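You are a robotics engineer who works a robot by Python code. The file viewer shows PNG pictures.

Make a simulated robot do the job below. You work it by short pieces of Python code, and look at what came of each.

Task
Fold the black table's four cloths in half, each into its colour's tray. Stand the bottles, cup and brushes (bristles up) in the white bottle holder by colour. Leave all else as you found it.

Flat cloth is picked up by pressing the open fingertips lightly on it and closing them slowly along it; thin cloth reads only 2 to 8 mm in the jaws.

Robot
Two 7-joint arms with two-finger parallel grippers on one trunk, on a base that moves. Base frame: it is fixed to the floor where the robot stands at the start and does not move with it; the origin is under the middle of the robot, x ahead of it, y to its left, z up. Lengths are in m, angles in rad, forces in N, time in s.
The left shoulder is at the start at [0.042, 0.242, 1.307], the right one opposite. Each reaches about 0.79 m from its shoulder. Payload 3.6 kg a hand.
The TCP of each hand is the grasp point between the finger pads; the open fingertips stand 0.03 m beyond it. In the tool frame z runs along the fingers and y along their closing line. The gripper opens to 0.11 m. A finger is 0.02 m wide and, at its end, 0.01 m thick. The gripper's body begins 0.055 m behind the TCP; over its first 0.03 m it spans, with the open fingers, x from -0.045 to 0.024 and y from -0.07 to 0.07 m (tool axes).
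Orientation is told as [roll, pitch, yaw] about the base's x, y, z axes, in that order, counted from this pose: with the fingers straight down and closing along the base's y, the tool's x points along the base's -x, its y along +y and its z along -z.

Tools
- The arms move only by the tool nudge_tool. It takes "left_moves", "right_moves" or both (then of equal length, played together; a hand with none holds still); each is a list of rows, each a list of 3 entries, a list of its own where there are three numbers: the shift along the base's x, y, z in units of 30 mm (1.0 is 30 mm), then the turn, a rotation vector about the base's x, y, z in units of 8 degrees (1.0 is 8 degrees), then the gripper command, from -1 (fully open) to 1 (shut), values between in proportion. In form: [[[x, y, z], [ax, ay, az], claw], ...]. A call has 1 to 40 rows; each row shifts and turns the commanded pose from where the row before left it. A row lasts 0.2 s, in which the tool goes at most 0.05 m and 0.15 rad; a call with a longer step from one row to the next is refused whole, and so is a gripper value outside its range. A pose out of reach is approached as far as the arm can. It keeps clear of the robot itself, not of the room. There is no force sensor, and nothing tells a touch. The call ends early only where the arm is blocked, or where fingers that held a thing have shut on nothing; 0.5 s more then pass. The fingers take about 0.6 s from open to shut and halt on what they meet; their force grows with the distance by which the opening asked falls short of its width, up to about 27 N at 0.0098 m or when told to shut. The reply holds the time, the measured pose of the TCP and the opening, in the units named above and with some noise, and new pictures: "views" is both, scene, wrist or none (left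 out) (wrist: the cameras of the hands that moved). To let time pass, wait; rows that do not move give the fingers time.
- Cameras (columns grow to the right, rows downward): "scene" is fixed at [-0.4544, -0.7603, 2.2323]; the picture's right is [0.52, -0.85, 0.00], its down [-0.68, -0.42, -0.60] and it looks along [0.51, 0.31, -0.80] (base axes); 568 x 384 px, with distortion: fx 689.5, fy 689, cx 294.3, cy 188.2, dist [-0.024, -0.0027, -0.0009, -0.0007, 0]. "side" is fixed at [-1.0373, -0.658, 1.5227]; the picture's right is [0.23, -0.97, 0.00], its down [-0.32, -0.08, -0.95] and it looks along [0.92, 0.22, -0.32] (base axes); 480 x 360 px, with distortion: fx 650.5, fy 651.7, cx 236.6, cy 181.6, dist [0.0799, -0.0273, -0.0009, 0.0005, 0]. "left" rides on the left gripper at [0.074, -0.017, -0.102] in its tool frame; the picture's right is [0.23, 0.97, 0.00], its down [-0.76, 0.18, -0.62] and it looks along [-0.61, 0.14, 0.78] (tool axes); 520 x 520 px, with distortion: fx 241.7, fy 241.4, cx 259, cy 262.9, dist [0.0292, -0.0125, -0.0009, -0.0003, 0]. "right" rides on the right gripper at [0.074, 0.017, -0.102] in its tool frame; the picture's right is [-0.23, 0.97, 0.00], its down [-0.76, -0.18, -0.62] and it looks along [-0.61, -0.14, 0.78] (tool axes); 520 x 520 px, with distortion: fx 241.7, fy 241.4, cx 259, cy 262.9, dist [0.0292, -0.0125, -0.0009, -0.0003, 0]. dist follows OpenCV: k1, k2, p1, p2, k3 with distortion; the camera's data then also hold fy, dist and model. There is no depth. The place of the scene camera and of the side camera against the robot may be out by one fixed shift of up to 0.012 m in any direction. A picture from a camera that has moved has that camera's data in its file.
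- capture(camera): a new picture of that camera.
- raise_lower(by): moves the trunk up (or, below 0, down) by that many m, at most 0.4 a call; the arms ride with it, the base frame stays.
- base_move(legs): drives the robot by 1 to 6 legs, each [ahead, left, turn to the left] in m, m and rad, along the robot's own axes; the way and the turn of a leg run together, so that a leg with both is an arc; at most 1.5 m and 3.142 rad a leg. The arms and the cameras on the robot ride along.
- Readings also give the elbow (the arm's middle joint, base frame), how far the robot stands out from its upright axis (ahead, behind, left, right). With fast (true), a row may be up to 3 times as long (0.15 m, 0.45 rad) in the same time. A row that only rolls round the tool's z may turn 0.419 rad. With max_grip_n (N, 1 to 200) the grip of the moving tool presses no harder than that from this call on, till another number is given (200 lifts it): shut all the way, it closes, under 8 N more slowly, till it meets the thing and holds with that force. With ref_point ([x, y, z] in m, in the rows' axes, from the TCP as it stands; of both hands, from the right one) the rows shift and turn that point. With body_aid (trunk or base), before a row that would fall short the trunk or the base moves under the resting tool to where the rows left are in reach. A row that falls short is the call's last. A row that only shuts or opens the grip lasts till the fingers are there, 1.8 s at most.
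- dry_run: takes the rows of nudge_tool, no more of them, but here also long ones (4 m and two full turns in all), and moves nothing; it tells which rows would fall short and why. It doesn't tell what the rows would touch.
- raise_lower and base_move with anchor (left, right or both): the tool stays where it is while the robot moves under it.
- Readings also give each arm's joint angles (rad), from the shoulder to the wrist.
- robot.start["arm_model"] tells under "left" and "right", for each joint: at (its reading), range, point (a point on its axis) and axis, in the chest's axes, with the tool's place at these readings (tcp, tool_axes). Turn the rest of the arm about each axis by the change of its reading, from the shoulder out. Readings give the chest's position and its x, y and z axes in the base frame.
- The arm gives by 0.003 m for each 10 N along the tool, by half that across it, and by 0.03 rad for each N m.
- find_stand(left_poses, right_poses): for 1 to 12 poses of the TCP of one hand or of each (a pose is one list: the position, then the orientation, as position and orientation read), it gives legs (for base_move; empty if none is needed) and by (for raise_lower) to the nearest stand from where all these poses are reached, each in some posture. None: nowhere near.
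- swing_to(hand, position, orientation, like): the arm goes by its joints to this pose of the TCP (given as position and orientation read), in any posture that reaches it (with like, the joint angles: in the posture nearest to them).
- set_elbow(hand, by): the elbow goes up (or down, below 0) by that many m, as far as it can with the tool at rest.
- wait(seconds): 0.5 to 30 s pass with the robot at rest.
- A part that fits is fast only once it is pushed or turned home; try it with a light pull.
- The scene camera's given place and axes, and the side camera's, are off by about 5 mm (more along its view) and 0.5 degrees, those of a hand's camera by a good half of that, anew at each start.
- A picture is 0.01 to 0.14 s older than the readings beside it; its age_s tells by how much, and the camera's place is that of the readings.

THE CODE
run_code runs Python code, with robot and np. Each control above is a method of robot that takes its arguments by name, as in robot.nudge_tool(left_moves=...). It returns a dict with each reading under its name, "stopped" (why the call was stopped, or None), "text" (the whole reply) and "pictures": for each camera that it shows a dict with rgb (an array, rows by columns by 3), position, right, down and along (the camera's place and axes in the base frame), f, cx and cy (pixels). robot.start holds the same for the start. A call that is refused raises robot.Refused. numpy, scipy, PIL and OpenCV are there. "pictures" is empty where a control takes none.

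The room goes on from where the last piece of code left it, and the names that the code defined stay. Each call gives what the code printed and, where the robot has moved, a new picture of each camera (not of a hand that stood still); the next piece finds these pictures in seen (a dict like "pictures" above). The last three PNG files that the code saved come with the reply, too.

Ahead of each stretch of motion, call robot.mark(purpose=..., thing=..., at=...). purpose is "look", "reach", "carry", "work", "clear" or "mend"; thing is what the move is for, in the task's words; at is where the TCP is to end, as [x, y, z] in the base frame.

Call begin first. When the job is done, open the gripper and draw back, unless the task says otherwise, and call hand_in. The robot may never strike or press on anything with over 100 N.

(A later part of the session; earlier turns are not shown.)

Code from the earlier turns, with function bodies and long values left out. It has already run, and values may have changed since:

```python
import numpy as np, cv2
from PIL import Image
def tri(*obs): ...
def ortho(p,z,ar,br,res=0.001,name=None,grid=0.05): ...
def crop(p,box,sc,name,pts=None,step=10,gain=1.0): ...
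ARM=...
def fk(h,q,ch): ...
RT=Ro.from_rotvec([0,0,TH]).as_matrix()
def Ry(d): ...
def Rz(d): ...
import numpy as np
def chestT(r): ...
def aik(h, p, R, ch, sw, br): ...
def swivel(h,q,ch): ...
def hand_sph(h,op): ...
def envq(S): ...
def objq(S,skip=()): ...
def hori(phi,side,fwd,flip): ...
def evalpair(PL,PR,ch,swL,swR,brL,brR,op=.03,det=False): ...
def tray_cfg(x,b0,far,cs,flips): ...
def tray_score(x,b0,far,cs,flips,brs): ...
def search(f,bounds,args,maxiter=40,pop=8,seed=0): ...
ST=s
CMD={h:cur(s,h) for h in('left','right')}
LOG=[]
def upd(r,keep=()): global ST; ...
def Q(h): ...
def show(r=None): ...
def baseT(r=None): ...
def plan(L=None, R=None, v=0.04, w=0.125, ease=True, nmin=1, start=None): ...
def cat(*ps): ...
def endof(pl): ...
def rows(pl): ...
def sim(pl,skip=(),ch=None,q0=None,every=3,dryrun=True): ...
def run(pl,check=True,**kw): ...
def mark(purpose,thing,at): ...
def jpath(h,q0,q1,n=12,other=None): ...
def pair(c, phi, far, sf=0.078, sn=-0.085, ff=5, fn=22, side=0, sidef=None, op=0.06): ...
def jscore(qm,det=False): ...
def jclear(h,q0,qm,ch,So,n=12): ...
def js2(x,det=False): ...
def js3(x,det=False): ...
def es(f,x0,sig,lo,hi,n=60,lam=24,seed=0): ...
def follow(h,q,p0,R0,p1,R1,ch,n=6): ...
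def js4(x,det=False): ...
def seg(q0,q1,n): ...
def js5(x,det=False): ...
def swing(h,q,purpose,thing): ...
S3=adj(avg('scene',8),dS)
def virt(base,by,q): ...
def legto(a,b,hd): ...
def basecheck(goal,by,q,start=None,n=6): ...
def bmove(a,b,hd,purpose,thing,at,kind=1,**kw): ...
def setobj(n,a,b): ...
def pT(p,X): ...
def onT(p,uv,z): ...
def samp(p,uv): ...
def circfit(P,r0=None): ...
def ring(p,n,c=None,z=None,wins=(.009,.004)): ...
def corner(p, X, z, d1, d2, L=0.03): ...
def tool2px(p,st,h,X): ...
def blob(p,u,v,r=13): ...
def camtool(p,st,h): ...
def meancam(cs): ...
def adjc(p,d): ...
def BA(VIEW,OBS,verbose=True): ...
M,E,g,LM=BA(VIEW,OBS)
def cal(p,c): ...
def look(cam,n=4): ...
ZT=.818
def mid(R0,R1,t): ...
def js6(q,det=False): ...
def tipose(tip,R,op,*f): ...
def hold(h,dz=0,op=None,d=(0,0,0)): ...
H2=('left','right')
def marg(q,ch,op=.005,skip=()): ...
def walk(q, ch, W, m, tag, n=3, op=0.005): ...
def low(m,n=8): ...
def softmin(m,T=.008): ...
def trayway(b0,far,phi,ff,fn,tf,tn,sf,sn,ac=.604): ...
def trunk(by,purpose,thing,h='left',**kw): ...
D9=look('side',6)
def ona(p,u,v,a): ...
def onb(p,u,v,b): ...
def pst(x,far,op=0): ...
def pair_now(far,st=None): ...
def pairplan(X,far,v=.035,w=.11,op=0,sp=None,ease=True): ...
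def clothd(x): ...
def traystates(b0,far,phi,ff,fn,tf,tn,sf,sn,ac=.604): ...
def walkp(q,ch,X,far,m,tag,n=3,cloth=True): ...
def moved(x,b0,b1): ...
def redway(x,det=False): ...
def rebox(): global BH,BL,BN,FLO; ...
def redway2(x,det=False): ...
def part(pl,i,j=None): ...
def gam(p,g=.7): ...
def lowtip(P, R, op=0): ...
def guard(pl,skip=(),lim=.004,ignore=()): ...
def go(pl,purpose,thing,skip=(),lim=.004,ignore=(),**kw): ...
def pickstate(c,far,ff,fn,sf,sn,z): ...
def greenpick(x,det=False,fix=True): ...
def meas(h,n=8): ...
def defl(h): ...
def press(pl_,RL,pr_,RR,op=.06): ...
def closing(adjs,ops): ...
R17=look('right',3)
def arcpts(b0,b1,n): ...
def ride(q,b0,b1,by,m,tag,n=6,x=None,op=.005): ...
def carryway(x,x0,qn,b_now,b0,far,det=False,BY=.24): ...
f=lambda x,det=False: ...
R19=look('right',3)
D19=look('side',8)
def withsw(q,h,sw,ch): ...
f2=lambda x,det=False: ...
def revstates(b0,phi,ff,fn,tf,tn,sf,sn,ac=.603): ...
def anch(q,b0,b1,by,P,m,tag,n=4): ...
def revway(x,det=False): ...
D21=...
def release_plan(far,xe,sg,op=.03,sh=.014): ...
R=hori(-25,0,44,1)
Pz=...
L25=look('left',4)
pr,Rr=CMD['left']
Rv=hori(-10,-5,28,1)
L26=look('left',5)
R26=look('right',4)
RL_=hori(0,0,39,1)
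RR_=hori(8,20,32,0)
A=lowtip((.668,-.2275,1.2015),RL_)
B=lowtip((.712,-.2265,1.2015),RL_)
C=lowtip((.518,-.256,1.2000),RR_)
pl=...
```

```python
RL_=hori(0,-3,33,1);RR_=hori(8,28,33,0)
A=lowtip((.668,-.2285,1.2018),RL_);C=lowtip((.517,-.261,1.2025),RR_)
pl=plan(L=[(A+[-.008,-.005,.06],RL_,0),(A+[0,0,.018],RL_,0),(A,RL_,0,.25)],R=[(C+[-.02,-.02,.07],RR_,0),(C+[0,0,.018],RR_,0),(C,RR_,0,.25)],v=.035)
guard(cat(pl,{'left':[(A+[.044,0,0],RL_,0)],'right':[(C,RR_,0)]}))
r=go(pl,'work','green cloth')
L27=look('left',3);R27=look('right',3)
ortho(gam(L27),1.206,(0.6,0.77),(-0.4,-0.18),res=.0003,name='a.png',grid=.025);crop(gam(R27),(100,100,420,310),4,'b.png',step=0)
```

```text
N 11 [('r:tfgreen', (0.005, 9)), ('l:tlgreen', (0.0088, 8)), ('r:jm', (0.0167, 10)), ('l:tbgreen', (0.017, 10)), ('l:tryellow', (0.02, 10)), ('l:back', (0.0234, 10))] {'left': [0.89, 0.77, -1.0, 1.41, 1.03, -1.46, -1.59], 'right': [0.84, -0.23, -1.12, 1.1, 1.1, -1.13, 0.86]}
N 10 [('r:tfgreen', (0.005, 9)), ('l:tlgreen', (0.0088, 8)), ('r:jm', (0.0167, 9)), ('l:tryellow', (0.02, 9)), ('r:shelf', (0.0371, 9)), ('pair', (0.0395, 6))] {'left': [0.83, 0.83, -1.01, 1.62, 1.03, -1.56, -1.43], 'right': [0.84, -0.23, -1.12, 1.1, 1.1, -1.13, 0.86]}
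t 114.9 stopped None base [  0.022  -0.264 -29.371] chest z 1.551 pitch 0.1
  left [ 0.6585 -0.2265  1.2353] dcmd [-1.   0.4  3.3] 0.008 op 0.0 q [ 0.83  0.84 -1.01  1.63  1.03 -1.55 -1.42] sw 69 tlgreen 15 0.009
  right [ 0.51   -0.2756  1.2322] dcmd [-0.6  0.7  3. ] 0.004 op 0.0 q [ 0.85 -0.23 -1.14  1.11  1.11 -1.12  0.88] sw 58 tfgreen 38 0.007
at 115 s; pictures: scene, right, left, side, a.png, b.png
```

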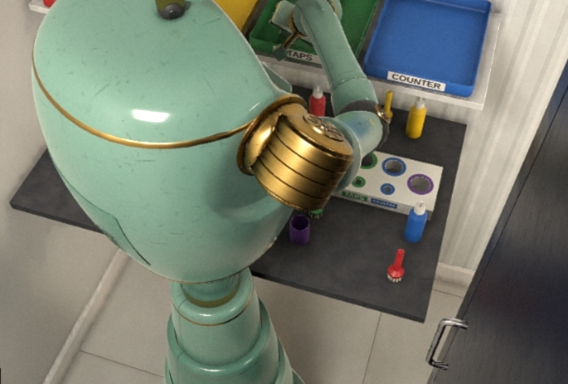

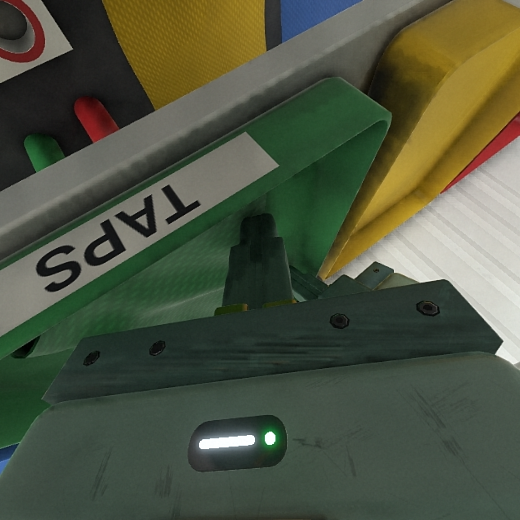

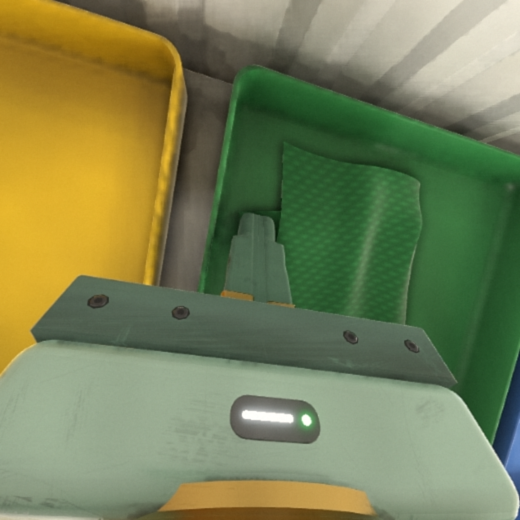

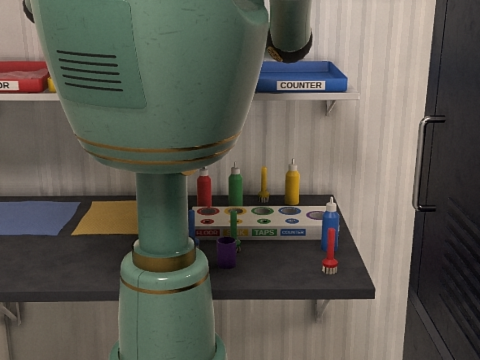

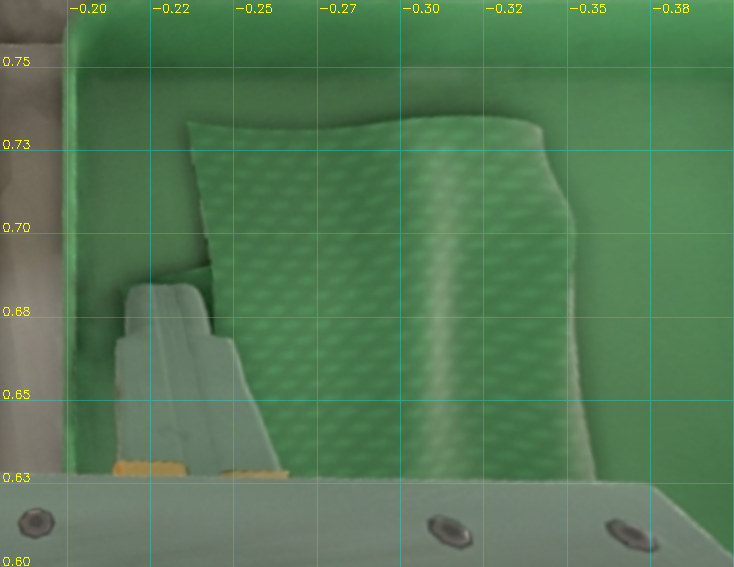

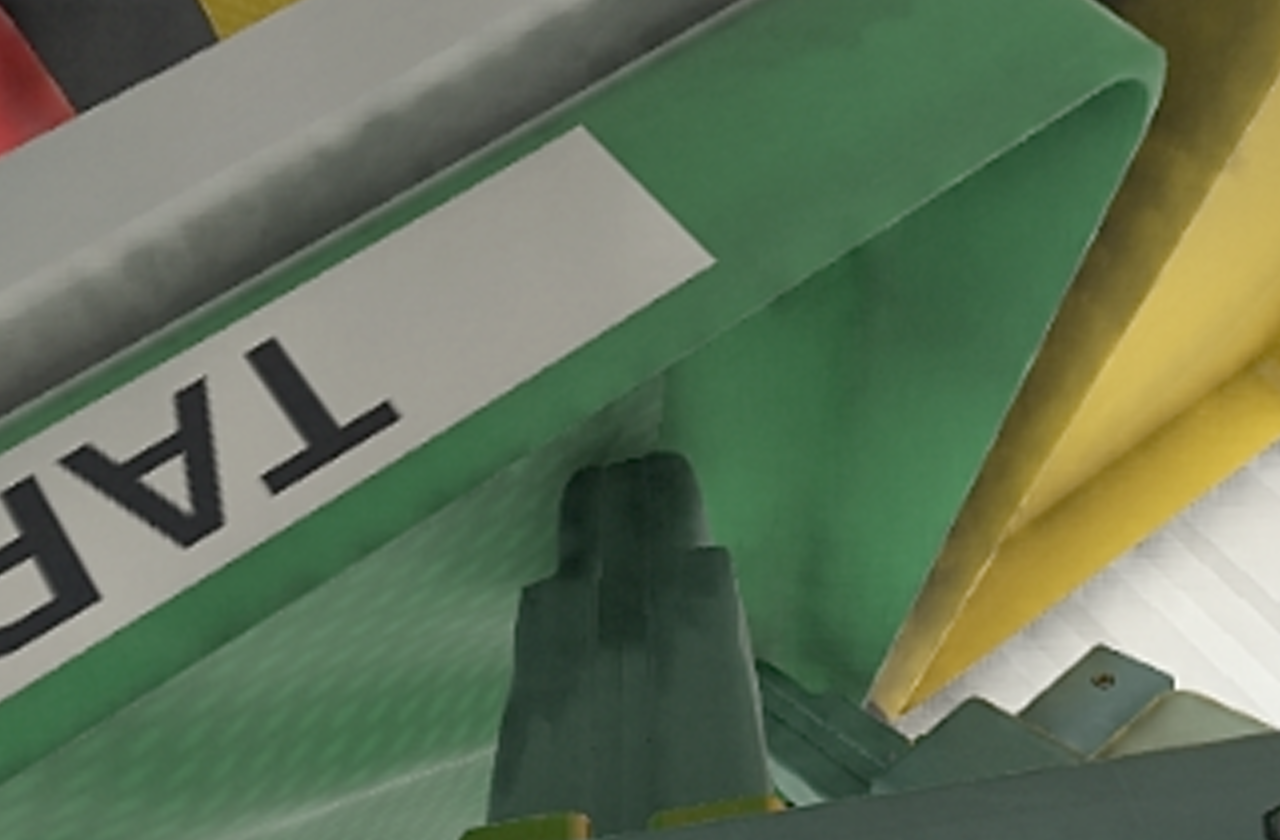

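```python
B=A+[.044,.0015,.0005]
r=go({'left':[(A+(B-A)*t,RL_,0) for t in(.08,.22,.4,.58,.76,.9,1)]},'work','green cloth')
L28=look('left',3);R28=look('right',3)
ortho(gam(L28),1.206,(0.6,0.77),(-0.4,-0.18),res=.0003,name='a.png',grid=.025);crop(gam(R28),(0,100,420,380),3,'b.png',step=0)
```

```text
N 7 [('l:tlgreen', (0.0073, 6)), ('l:tbgreen', (0.017, 6)), ('l:tryellow', (0.02, 0)), ('l:back', (0.0234, 6)), ('pair', (0.0397, 0)), ('l:tbyellow', (0.0452, 6))] {'left': [0.9, 0.77, -1.01, 1.41, 1.03, -1.45, -1.59]}
t 116.6 stopped None base [  0.022  -0.264 -29.371] chest z 1.550 pitch 0.1
  left [ 0.7017 -0.2251  1.2352] dcmd [-1.8  0.3  2.7] 0.005 op 0.0 q [ 0.89  0.78 -1.    1.43  1.03 -1.45 -1.59] sw 67 tlgreen 16 0.006
  right [ 0.5101 -0.2753  1.232 ] dcmd [-0.5  1.   2.8] 0.006 op 0.0 q [ 0.85 -0.23 -1.14  1.11  1.11 -1.12  0.88] sw 58 tfgreen 38 0.008
at 117 s; pictures: scene, left, side, a.png, b.png
```

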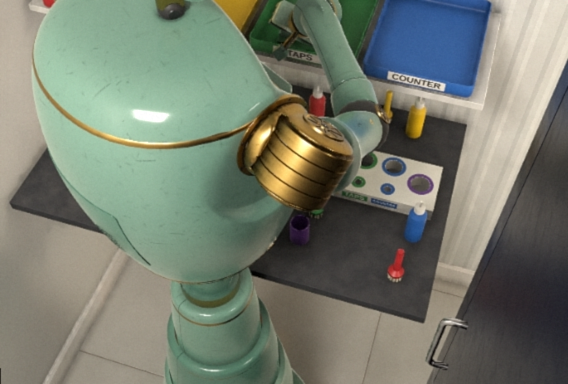

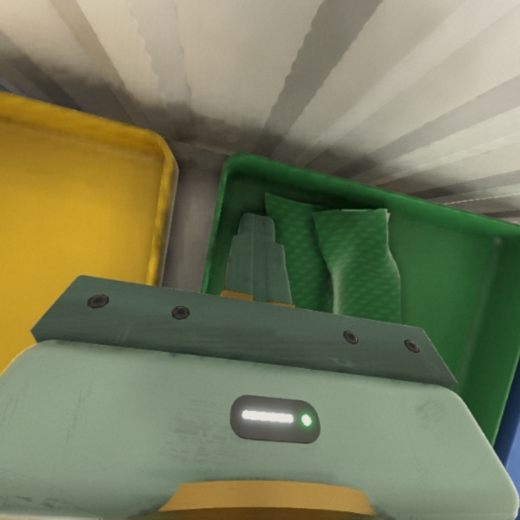

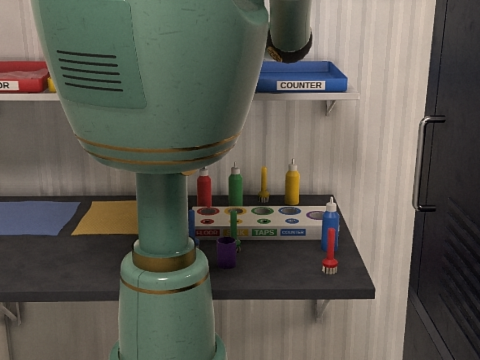

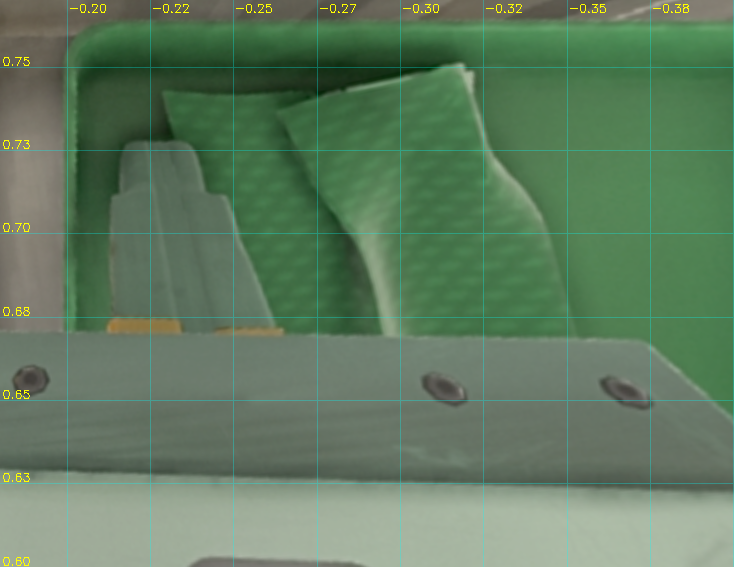

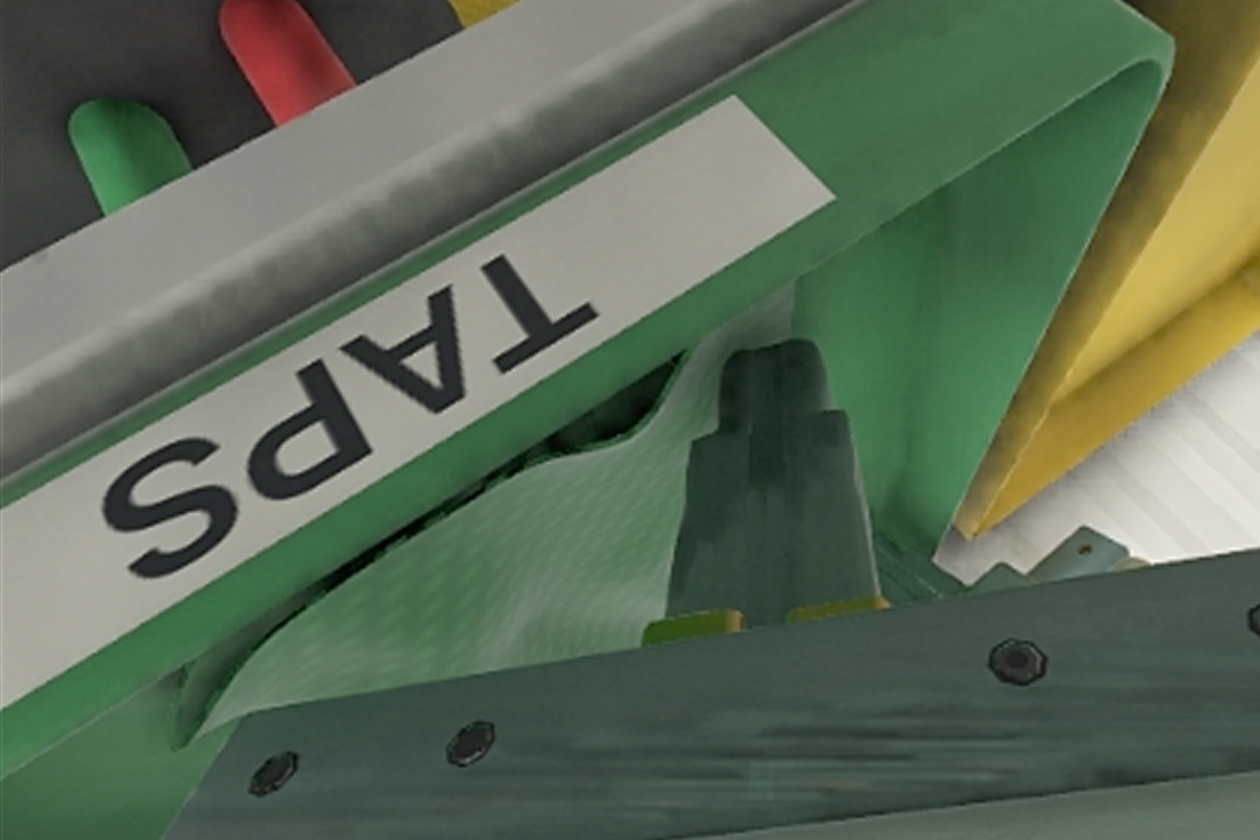

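```python
xe=np.array([.47,-.31,1.335,8,24,30,3,10,.09,-.095]);PLe,PRe=pst(xe,'left',.045)
pl=plan(L=[(CMD['left'][0]+[-.006,-.003,.035],CMD['left'][1],0,.7),PLe],R=[(CMD['right'][0]+[-.004,-.004,.04],CMD['right'][1],0,.7),PRe],v=.035)
r=go(pl,'clear','green cloth')
L29=look('left',5);R29=look('right',4)
ortho(gam(L29),1.206,(0.45,0.77),(-0.45,-0.18),res=.0003,name='a.png',grid=.025);crop(gam(R29),(150,120,390,290),5,'b.png',step=0)
```

```text
N 9 [('l:tlgreen', (0.0081, 0)), ('r:tfgreen', (0.0144, 0)), ('l:tbgreen', (0.0175, 0)), ('r:jm', (0.0175, 0)), ('l:back', (0.0238, 0)), ('l:tryellow', (0.0288, 0))] {'left': [1.23, 0.66, -1.18, 1.86, 1.9, -2.48, -0.54], 'right': [1.04, 0.06, -1.22, 2.02, 1.46, -2.02, 1.72]}
t 119.0 stopped None base [  0.022  -0.264 -29.371] chest z 1.551 pitch 0.2
  left [ 0.5473 -0.3     1.3625] dcmd [0.1 0.6 0.1] 0.004 op 0.0452 q [ 1.26  0.67 -1.22  1.87  1.9  -2.45 -0.54] sw 74 tlgreen 11 0.118
  right [ 0.3616 -0.3295  1.3604] dcmd [-0.1  0.3 -0.2] 0.004 op 0.0449 q [ 1.05  0.06 -1.23  2.02  1.46 -2.02  1.74] sw 61 tfgreen 11 0.124
at 119 s; pictures: scene, right, left, side, a.png, b.png
```

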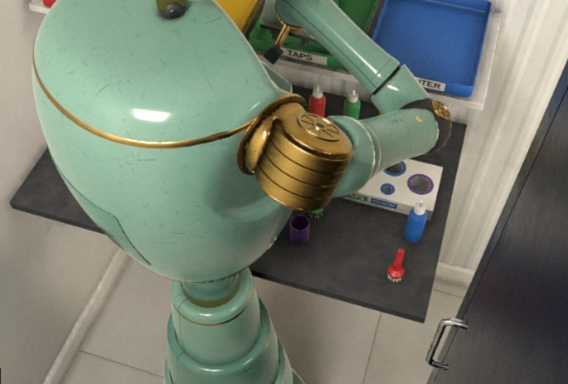

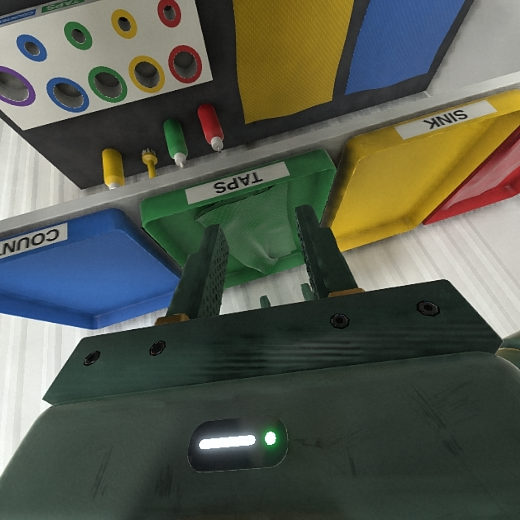

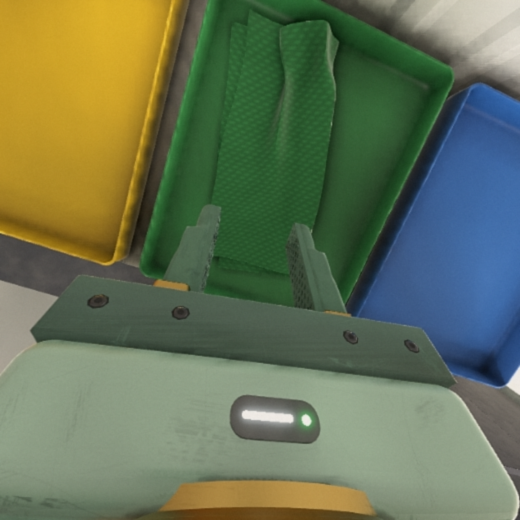

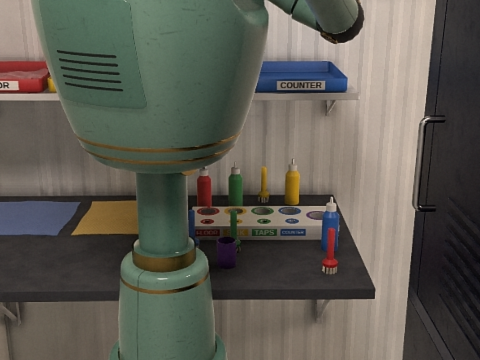

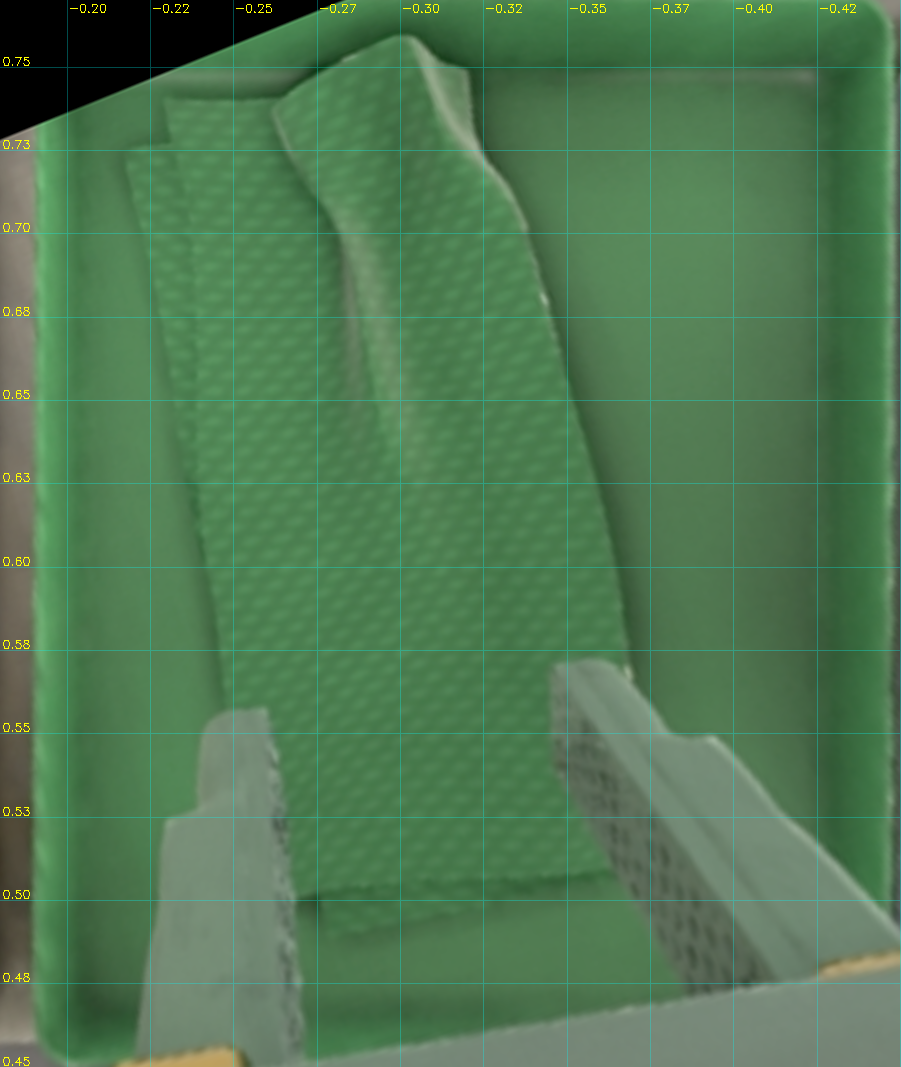

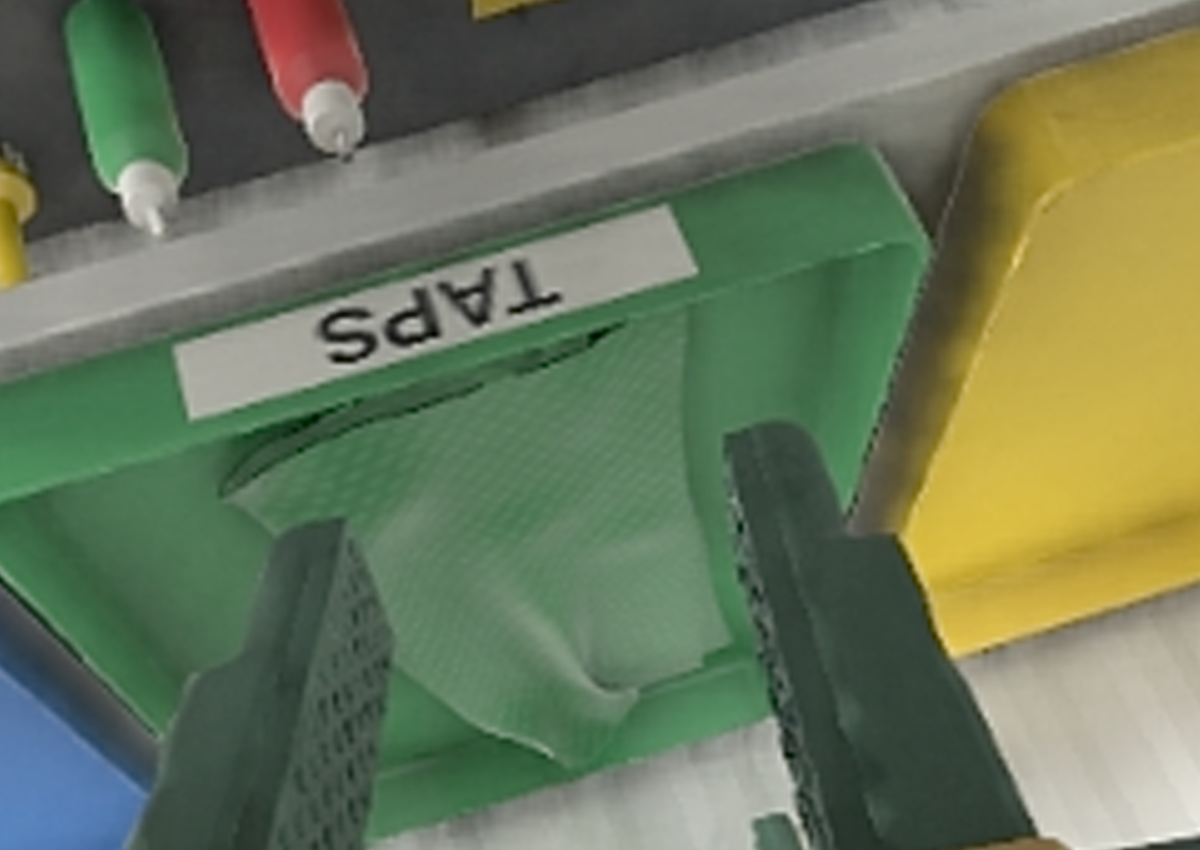

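```python
P,e=tri((L29,326,21),(R29,263,274));print(RT.T@P,e)
import matplotlib
```

```text
[ 0.7459 -0.3046  1.2278] [0.0045, 0.0045]
Traceback (most recent call last):
  File "code82", line 3, in <module>
    import matplotlib
ModuleNotFoundError: No module named 'matplotlib'
at 119 s; pictures: none, as the robot has not moved
```

```python
crop(R19,(195,55,335,300),6,'a.png',gain=1.5,step=0);crop(R17,(150,160,330,320),7,'b.png',gain=1.5,step=0);crop(L28,(230,170,430,340),6,'c.png',gain=1.7,step=0)
```

```text
at 119 s; pictures: a.png, b.png, c.png
```

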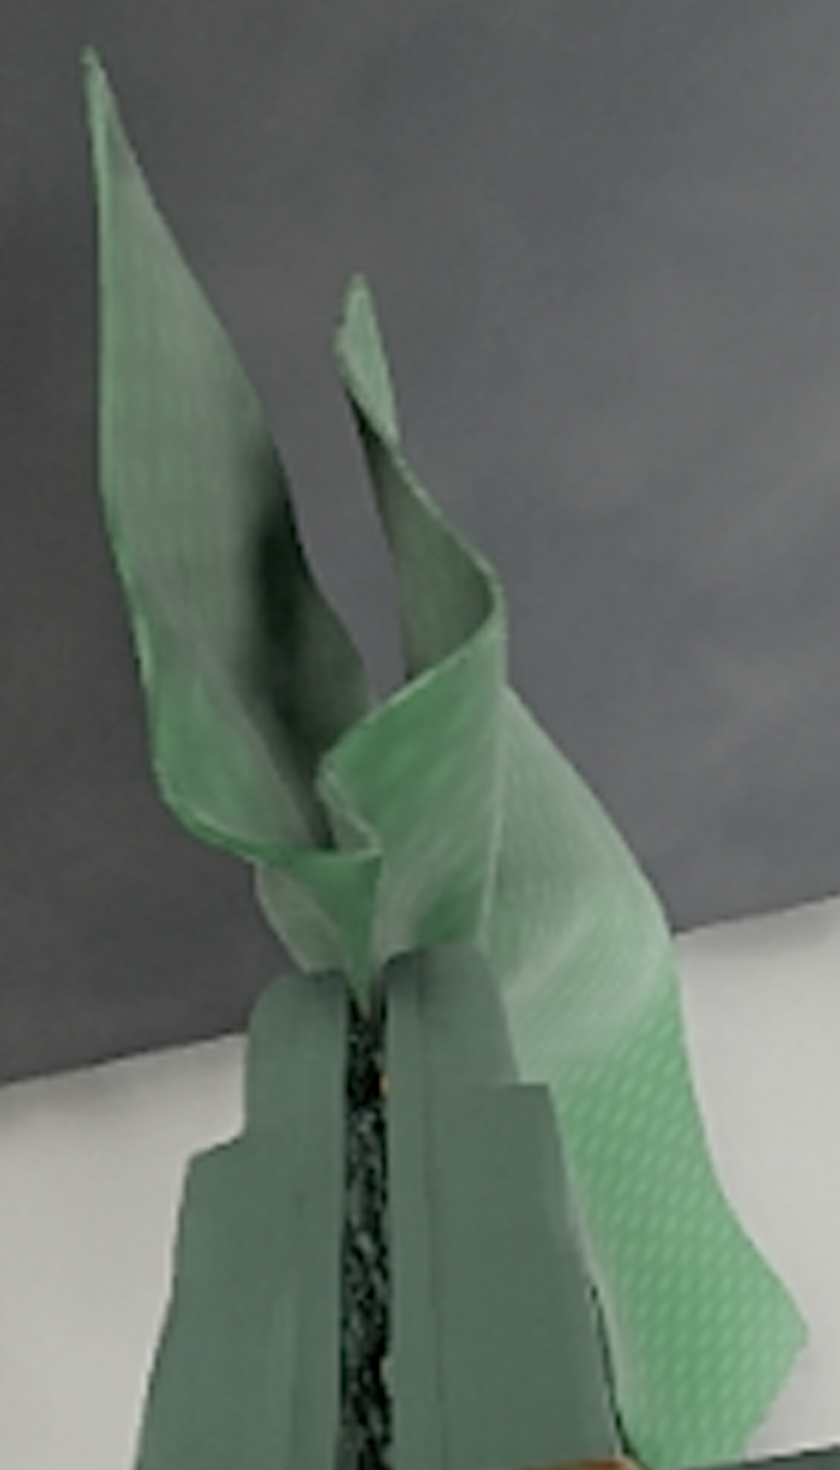

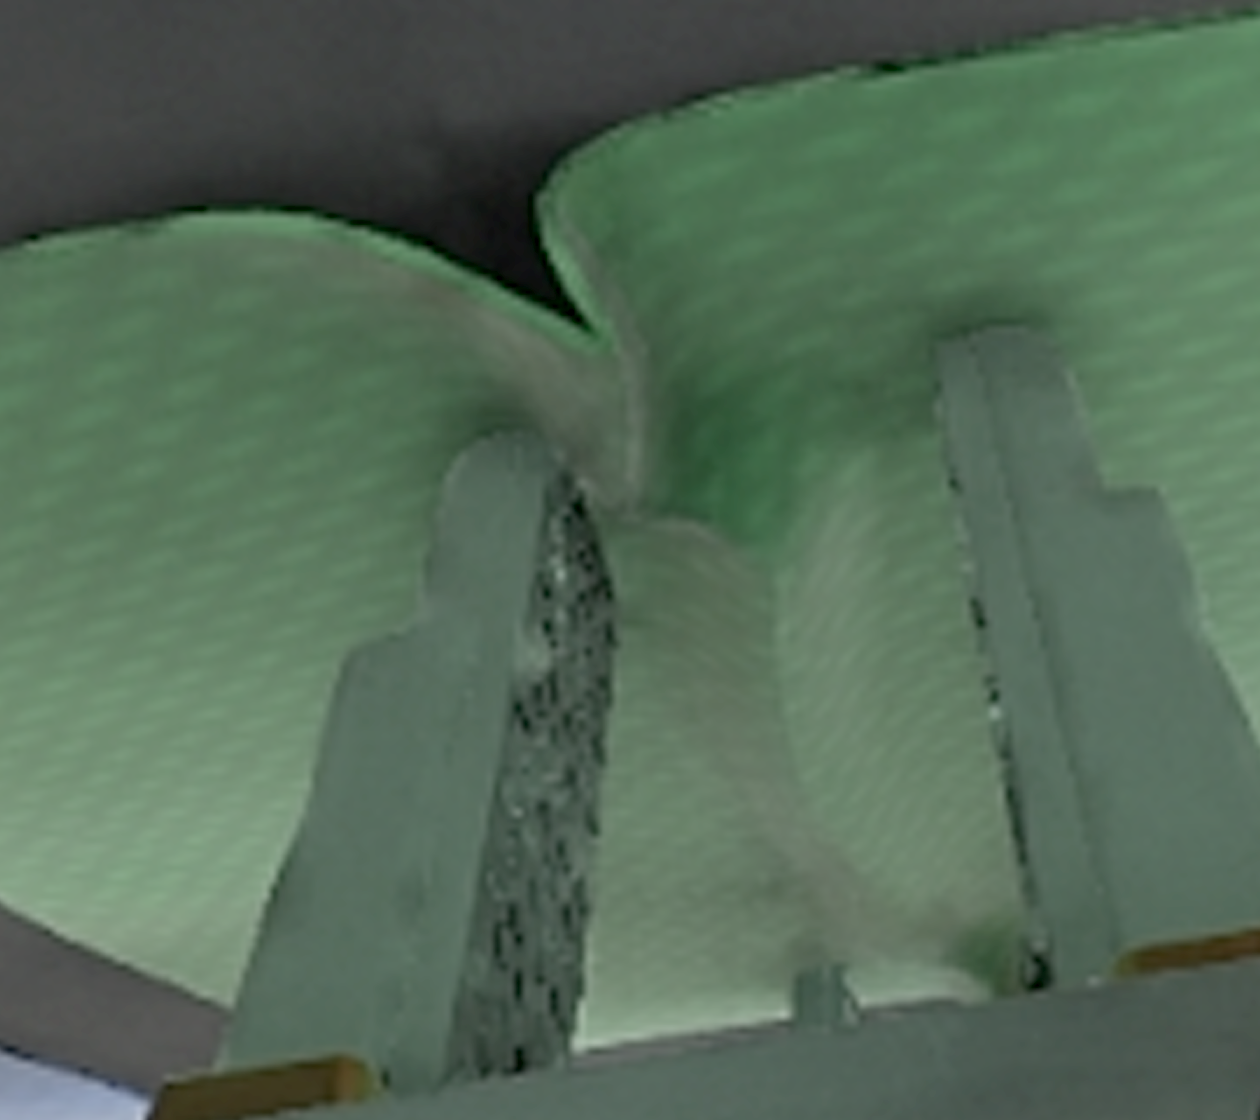

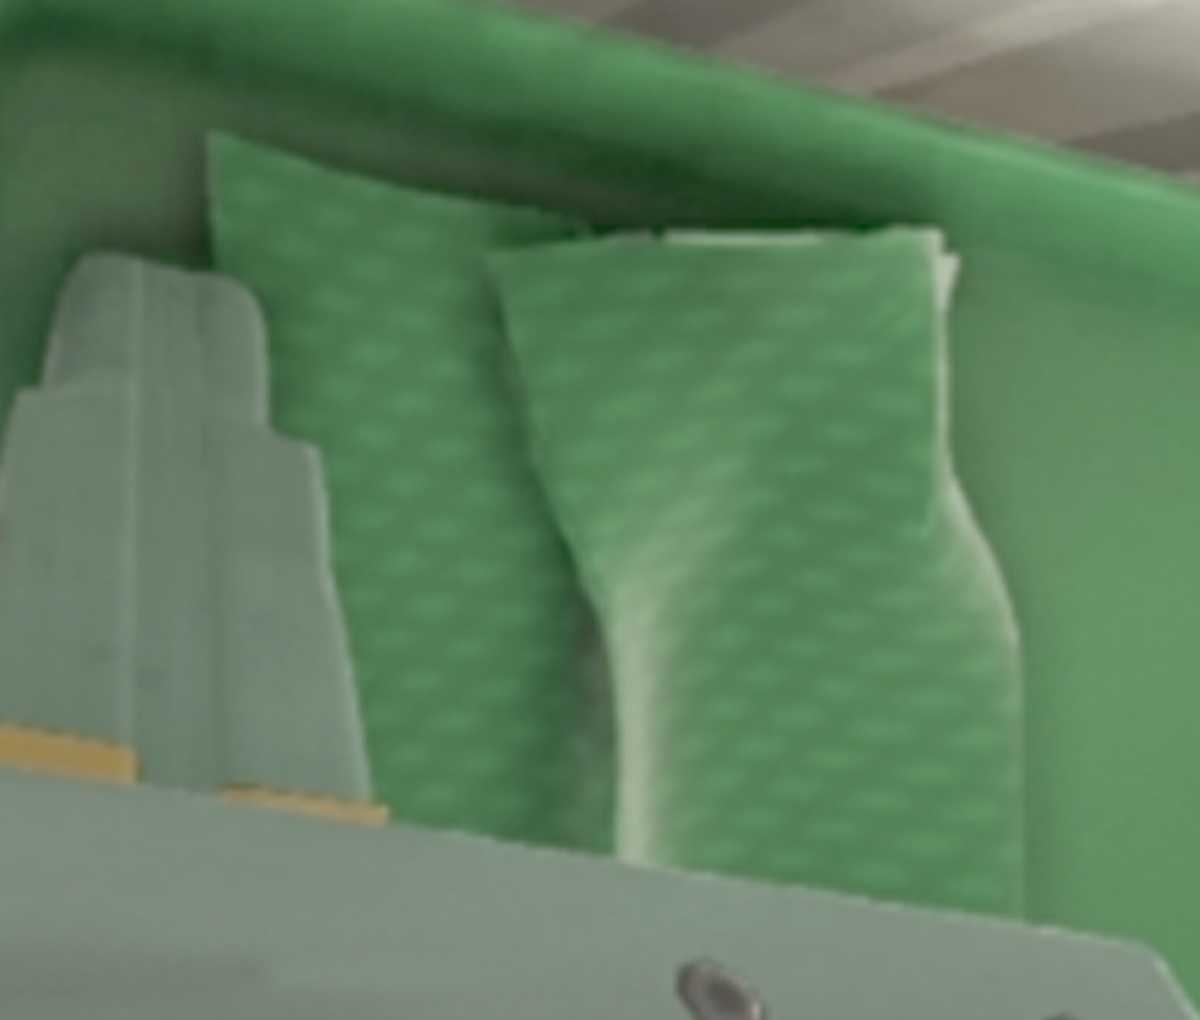

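```python
def outline(p,base,by,name):
    o=RT.T@np.array(p['position']);c=np.array([base[0],base[1]]);v=c-o[:2];v/=np.linalg.norm(v);n=np.array([v[1],-v[0]])
    rr=np.arange(-.26,.26,.001);zz=np.arange(1.15,.62,-.001)+by;X=np.array([[c[0]+n[0]*r_,c[1]+n[1]*r_,z] for z in zz for r_ in rr]);uv=pT(p,X).astype(np.float32).reshape(len(zz),len(rr),2)
    im=cv2.remap(gam(p)['rgb'],uv[...,0],uv[...,1],cv2.INTER_CUBIC)
    for z in np.arange(.65,1.15,.05):
        r_=int((1.15-z)*1000);cv2.line(im,(0,r_),(520,r_),(0,255,255),1);cv2.putText(im,'%.2f'%z,(0,r_),0,.4,(255,255,0),1)
    for x in np.arange(-.2,.21,.05):
        c_=int((x+.26)*1000);cv2.line(im,(c_,0),(c_,530),(0,255,255),1);cv2.putText(im,'%.2f'%x,(c_,10),0,.4,(255,255,0),1)
    print(name,'view angle to heading',np.degrees(np.arctan2(v[1],v[0]))-base[2]);return im
Image.fromarray(np.hstack([outline(D9,(-.06,-.137,3),.24,'a'),outline(D19,(.024,-.1,48),.24,'b'),outline(D21,(.022,-.264,-29.4),.24,'c')])).save('a.png')
```

```text
a view angle to heading 10.27050335016314
b view angle to heading -33.94302189060541
c view angle to heading 35.782878204977
at 119 s; pictures: a.png
```

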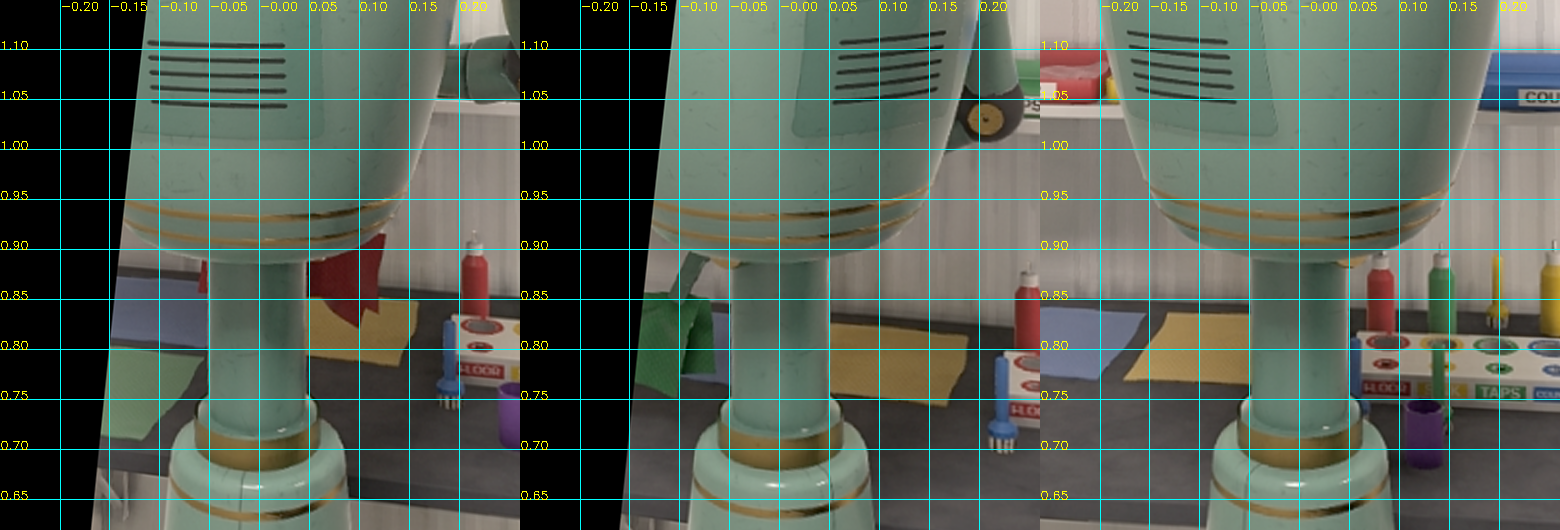

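```python
def chest_at(a,b,hd,by):
    pit=np.interp(by,[-.4,-.2,0,.07,.15,.24],[26,9,3.5,1.65,.5,.15]);R=Rz(hd)@Ry(pit)
    return np.array([a,b,0])+Rz(hd)@np.array([0.39*np.sin(np.radians(pit)),0,1.309+by]),R
def lift(q,b,by0,by1,m,tag,op=.005,n=3):
    ch=chest_at(*b,by0);P=[fk(h,q[h],ch)[:2] for h in H2]
    for t in np.linspace(0,1,n+1)[1:]:
        q=walk(q,chest_at(*b,by0+(by1-by0)*t),[[(p+[0,0,(by1-by0)*t],R) for p,R in P]],m,tag,1,op)
    return q
def toframe(P,b0,b1):
    Rr=Rz(b1[2]-b0[2]);return [(np.r_[b1[:2],0]+Rr@(p[0]-np.r_[b0[:2],0]),Rr@p[1])+tuple(p[2:]) for p in P]
qn={h:Q(h) for h in H2};b_now=baseT();YC=np.array([.568,-.096])
def rearpick(x,C,far,ff,fn,det=False):
    ab,bb,hd,by,ra,rb,rz,rt,rphi=x;m={};b1=np.array([ab,bb,hd]);sg=1 if far=='right' else -1
    xp=pickstate(C,far,ff,fn,.088,-.088,ZT+.05);xr_=xp.copy();xr_[:3]=ra,rb,rz;xr_[6:8]=sg*rt;xr_[3]+=rphi
    xh=xr_.copy();xh[2]+=.24-by;Ph=toframe(pst(xh,far),b1,b_now)
    P0=[fk(h,qn[h],chestT(ST))[:2] for h in H2];Pm=[(np.r_[.3*a[0][:2]+.7*b[0][:2],max(1.31,(a[0][2]+b[0][2])/2)],mid(a[1],b[1],.6)) for a,b in zip(P0,Ph)]
    q=walk(qn,chestT(ST),[Pm,Ph],m,'A',3,.06);ride(q,b_now,b1,.24,m,'B',3,op=.06);q=lift(q,b1,.24,by,m,'C',.07);ch=chest_at(*b1,by)
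    xq=xp.copy();xq[2]=ZT+.003;q=walk(q,ch,[pst(xp,far),pst(xq,far)],m,'D',2,.075)
    sw=[np.degrees(swivel(h,q[h],ch)) for h in H2]
    c=-softmin(m)+.01*np.linalg.norm(xr_[:3]-xp[:3])+.0001*abs(rt)
    return (c,low(m,12),q,sw,Pm,Ph,xp) if det else c
lo=np.array([-.03,-.25,-15,-.085,.25,-.25,.88,0,-25]);hi=np.array([.022,-.03,20,0,.45,.05,1.02,35,25])
f=lambda x,det=False:rearpick(x,YC,'right',10,16,det)
xy,v=es(f,[.02,-.11,0,-.08,.36,-.1,.93,10,0],[.004,.02,4,.01,.03,.03,.03,8,5],lo,hi,28,18)
d=f(xy,True);print(np.round(xy,3),*d[:4],sep='\n')
```

```text
[ 0.022 -0.192  8.954 -0.061  0.327 -0.156  0.88   0.    -0.432]
-0.01682763190466304
{'Drarm': 0.028, 'Dlarm': 0.033, 'Bcol': 0.039, 'Ararm': 0.042, 'Clarm': 0.044, 'Archest': 0.044, 'Crarm': 0.046, 'Crhand': 0.047, 'Drstr': 0.047, 'Dlstr': 0.047, 'Blarm': 0.053, 'Arjm': 0.054}
{'left': array([ 1.0493,  0.1895, -0.9819,  0.8455,  1.602 , -1.6483, -0.7601]), 'right': array([ 1.065 , -0.0038, -1.0939,  0.8449,  1.3708, -1.9808, -0.0271])}
[np.float64(56.49606960625468), np.float64(60.66265975235176)]
at 119 s; pictures: none, as the robot has not moved
```

```python
xy2=xy.copy();xy2[:8]=.02,-.18,8,-.065,.33,-.135,.9,0
d=f(xy2,True);print(d[:2]);Pm,Ph,xp=d[4:]
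pl=plan(L=[Pm[0][:2]+(.06,),Ph[0][:2]+(.076,)],R=[Pm[1][:2]+(.06,),Ph[1][:2]+(.076,)],v=.04,w=.135)
r=go(pl,'reach','yellow cloth',lim=.015) if min(d[1].values())>.02 else None
if r and not r['stopped']:
    r=bmove(*xy2[:3],'reach','yellow cloth',(.33,-.05,1.23))
    m={};lift({h:Q(h) for h in H2},baseT(),.24,xy2[3],m,'C',.076,5);print(low(m))
    if min(m.values())>.02: r=trunk(xy2[3]-(chestT(ST)[0][2]-1.309),'reach','yellow cloth')
```

```text
(np.float64(-0.0071286965783406864), {'Drarm': 0.018, 'Clarm': 0.02, 'Dlarm': 0.023, 'Blarm': 0.03, 'Crarm': 0.037, 'Bcol': 0.039, 'Archest': 0.046, 'Cljm': 0.046, 'Drstr': 0.05, 'Dlstr': 0.052, 'Alhand': 0.055, 'Ararm': 0.057})
at 119 s; pictures: none, as the robot has not moved
```

```python
xy2=xy.copy();xy2[0]=.02;xy2[6]=.885
d=f(xy2,True);print(d[:2]);Pm,Ph,xp=d[4:]
pl=plan(L=[Pm[0][:2]+(.06,),Ph[0][:2]+(.076,)],R=[Pm[1][:2]+(.06,),Ph[1][:2]+(.076,)],v=.04,w=.135)
r=go(pl,'reach','yellow cloth',lim=.015) if min(d[1].values())>.02 else None
if r and not r['stopped']:
    r=bmove(*xy2[:3],'reach','yellow cloth',(.33,-.07,1.22))
    m={};lift({h:Q(h) for h in H2},baseT(),.24,xy2[3],m,'C',.076,5);print(low(m))
    if min(m.values())>.02: r=trunk(xy2[3]-(chestT(ST)[0][2]-1.309),'reach','yellow cloth')
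```

```text
(np.float64(-0.015359375153881829), {'Drarm': 0.026, 'Dlarm': 0.031, 'Bcol': 0.04, 'Ararm': 0.042, 'Clarm': 0.043, 'Archest': 0.044, 'Dlstr': 0.045, 'Drstr': 0.045, 'Crarm': 0.046, 'Crhand': 0.047, 'Blarm': 0.053, 'Cljm': 0.054})
N 10 [('r:jm', (0.0362, 4)), ('l:jm', (0.0417, 0)), ('r:cab', (0.0471, 8)), ('l:ik', (0.0484, 2)), ('r:chest', (0.0496, 0)), ('r:ik', (0.0497, 8))] {'left': [0.79, 0.61, -1.18, 2.04, 1.65, -1.8, 0.08], 'right': [0.97, 0.44, -1.44, 2.04, 1.92, -2.35, 1.0]}
t 121.9 stopped None base [  0.022  -0.264 -29.371] chest z 1.550 pitch 0.2
  left [ 0.3452 -0.3519  1.2148] dcmd [-0.6 -0.  -0.2] 0.006 op 0.0772 q [ 0.79  0.61 -1.19  2.04  1.65 -1.8   0.09] sw 71 tfgreen 50 0.061
  right [ 0.2338 -0.4911  1.2157] dcmd [ 0.1  0.5 -0. ] 0.004 op 0.0768 q [ 0.98  0.44 -1.46  2.04  1.92 -2.34  1.  ] sw 83 cab 4 0.048
t 124.5 stopped None base [ 0.021 -0.196  8.559] chest z 1.550 pitch 0.1
  left [ 0.3293 -0.0637  1.2153] dcmd [0. 0. 0.] 0.000 op 0.0772 q [ 0.79  0.61 -1.19  2.04  1.65 -1.8   0.09] sw 71 lwall 4 0.058
  right [ 0.3269 -0.2425  1.2162] dcmd [0. 0. 0.] 0.000 op 0.0768 q [ 0.98  0.44 -1.46  2.04  1.92 -2.34  1.  ] sw 83 tfgreen 17 0.081
{'Crhand': 0.042, 'Crarm': 0.044, 'Clarm': 0.047, 'Cljm': 0.053, 'Crjm': 0.055, 'Clhand': 0.071, 'Crchest': 0.071, 'Cpair': 0.08}
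t 129.0 stopped the arm was blocked; the commanded pose is now the measured one base [ 0.019 -0.192  8.272] chest z 1.249 pitch 5.3
  left [ 0.3233 -0.0675  0.9163] dcmd [0. 0. 0.] 0.000 op 0.0772 q [ 1.08  0.68 -1.47  2.16  1.59 -1.59  0.18] sw 85 lwall 4 0.036
  right [ 0.3199 -0.2476  0.915 ] dcmd [0. 0. 0.] 0.000 op 0.0768 q [ 1.51  0.39 -1.95  2.15  1.81 -1.75  0.96] sw 114 shelf 4 -0.004
at 129 s; pictures: scene, right, left, side
```

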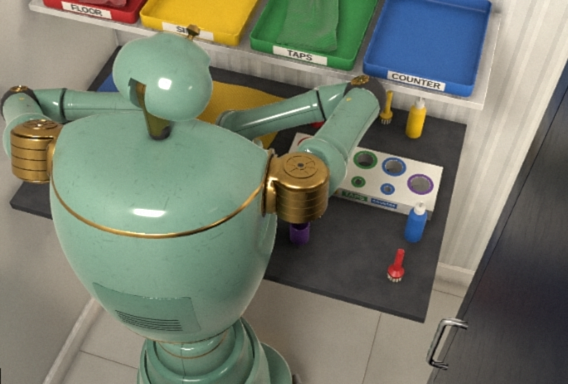

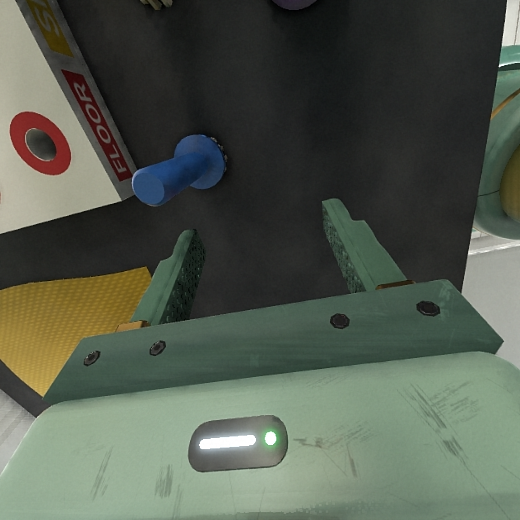

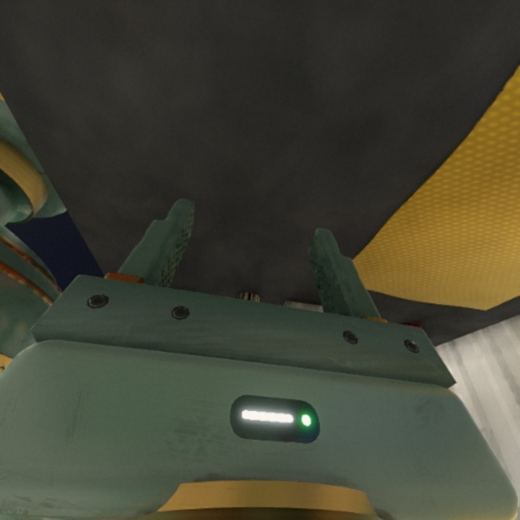

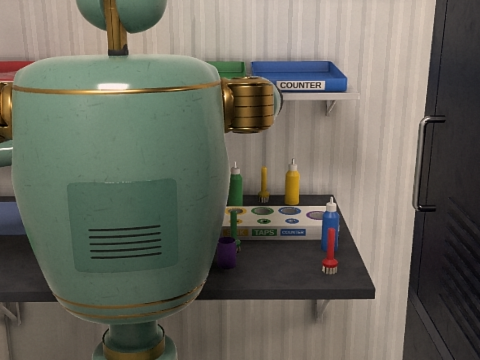

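```python
print(r['text'][:200]);ch=chestT(ST)
for h in H2:print(h,fk(h,Q(h),ch)[2][3])
S30=look('scene',8);a=ortho(S30,1.235,(0.38,0.78),(-0.75,0.35),res=.001);b=ortho(adjc(S3,M['s']),1.235,(0.38,0.78),(-0.75,0.35),res=.001);Image.fromarray(np.vstack([a,b])).save('a.png')
lo_,hi_=ARM['left']['rng'].T
def jc(q,p=2): return np.sum(np.abs((q-(lo_+hi_)/2)/((hi_-lo_)/2))**p)
for A_,B_ in zip(LOG,LOG[1:]):
    if abs(A_['chest position'][2]-B_['chest position'][2])>.05:
        for h in H2:
            cb=chestT(B_);qb=np.array(B_[h+'_joint angles']);p,R=fk(h,qb,cb)[:2];sws=np.arange(0,150,3);qs=[aik(h,p,R,cb,np.radians(w),-1) for w in sws]
            print(B_['time'],h,'%.0f -> %.0f'%(np.degrees(swivel(h,np.array(A_[h+'_joint angles']),chestT(A_))),np.degrees(swivel(h,qb,cb))),[sws[np.argmin([jc(q,p_) if q is not None else 99 for q in qs])] for p_ in(2,4,8)])
```

```text
time: 129.0
left_position: [0.3301, 0.0098, 0.9163]
left_orientation: [0.005, -0.274, -1.353]
left_opening: 0.0772
left_joint angles: [1.08, 0.681, -1.466, 2.164, 1.593, -1.59, 0.183]
left_elbow: [0.1
left [0.2231 0.2556 1.1064]
right [ 0.4056 -0.4762  1.1919]
32.6 left 50 -> 67 [np.int64(72), np.int64(66), np.int64(69)]
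32.6 right 63 -> 70 [np.int64(75), np.int64(81), np.int64(87)]
68.3 left 82 -> 61 [np.int64(60), np.int64(72), np.int64(81)]
68.3 right 64 -> 54 [np.int64(66), np.int64(66), np.int64(63)]
80.6 left 67 -> 49 [np.int64(54), np.int64(72), np.int64(81)]
80.6 right 55 -> 47 [np.int64(66), np.int64(66), np.int64(63)]
129.0 left 71 -> 85 [np.int64(81), np.int64(84), np.int64(84)]
129.0 right 83 -> 114 [np.int64(102), np.int64(105), np.int64(105)]
at 129 s; pictures: a.png
```

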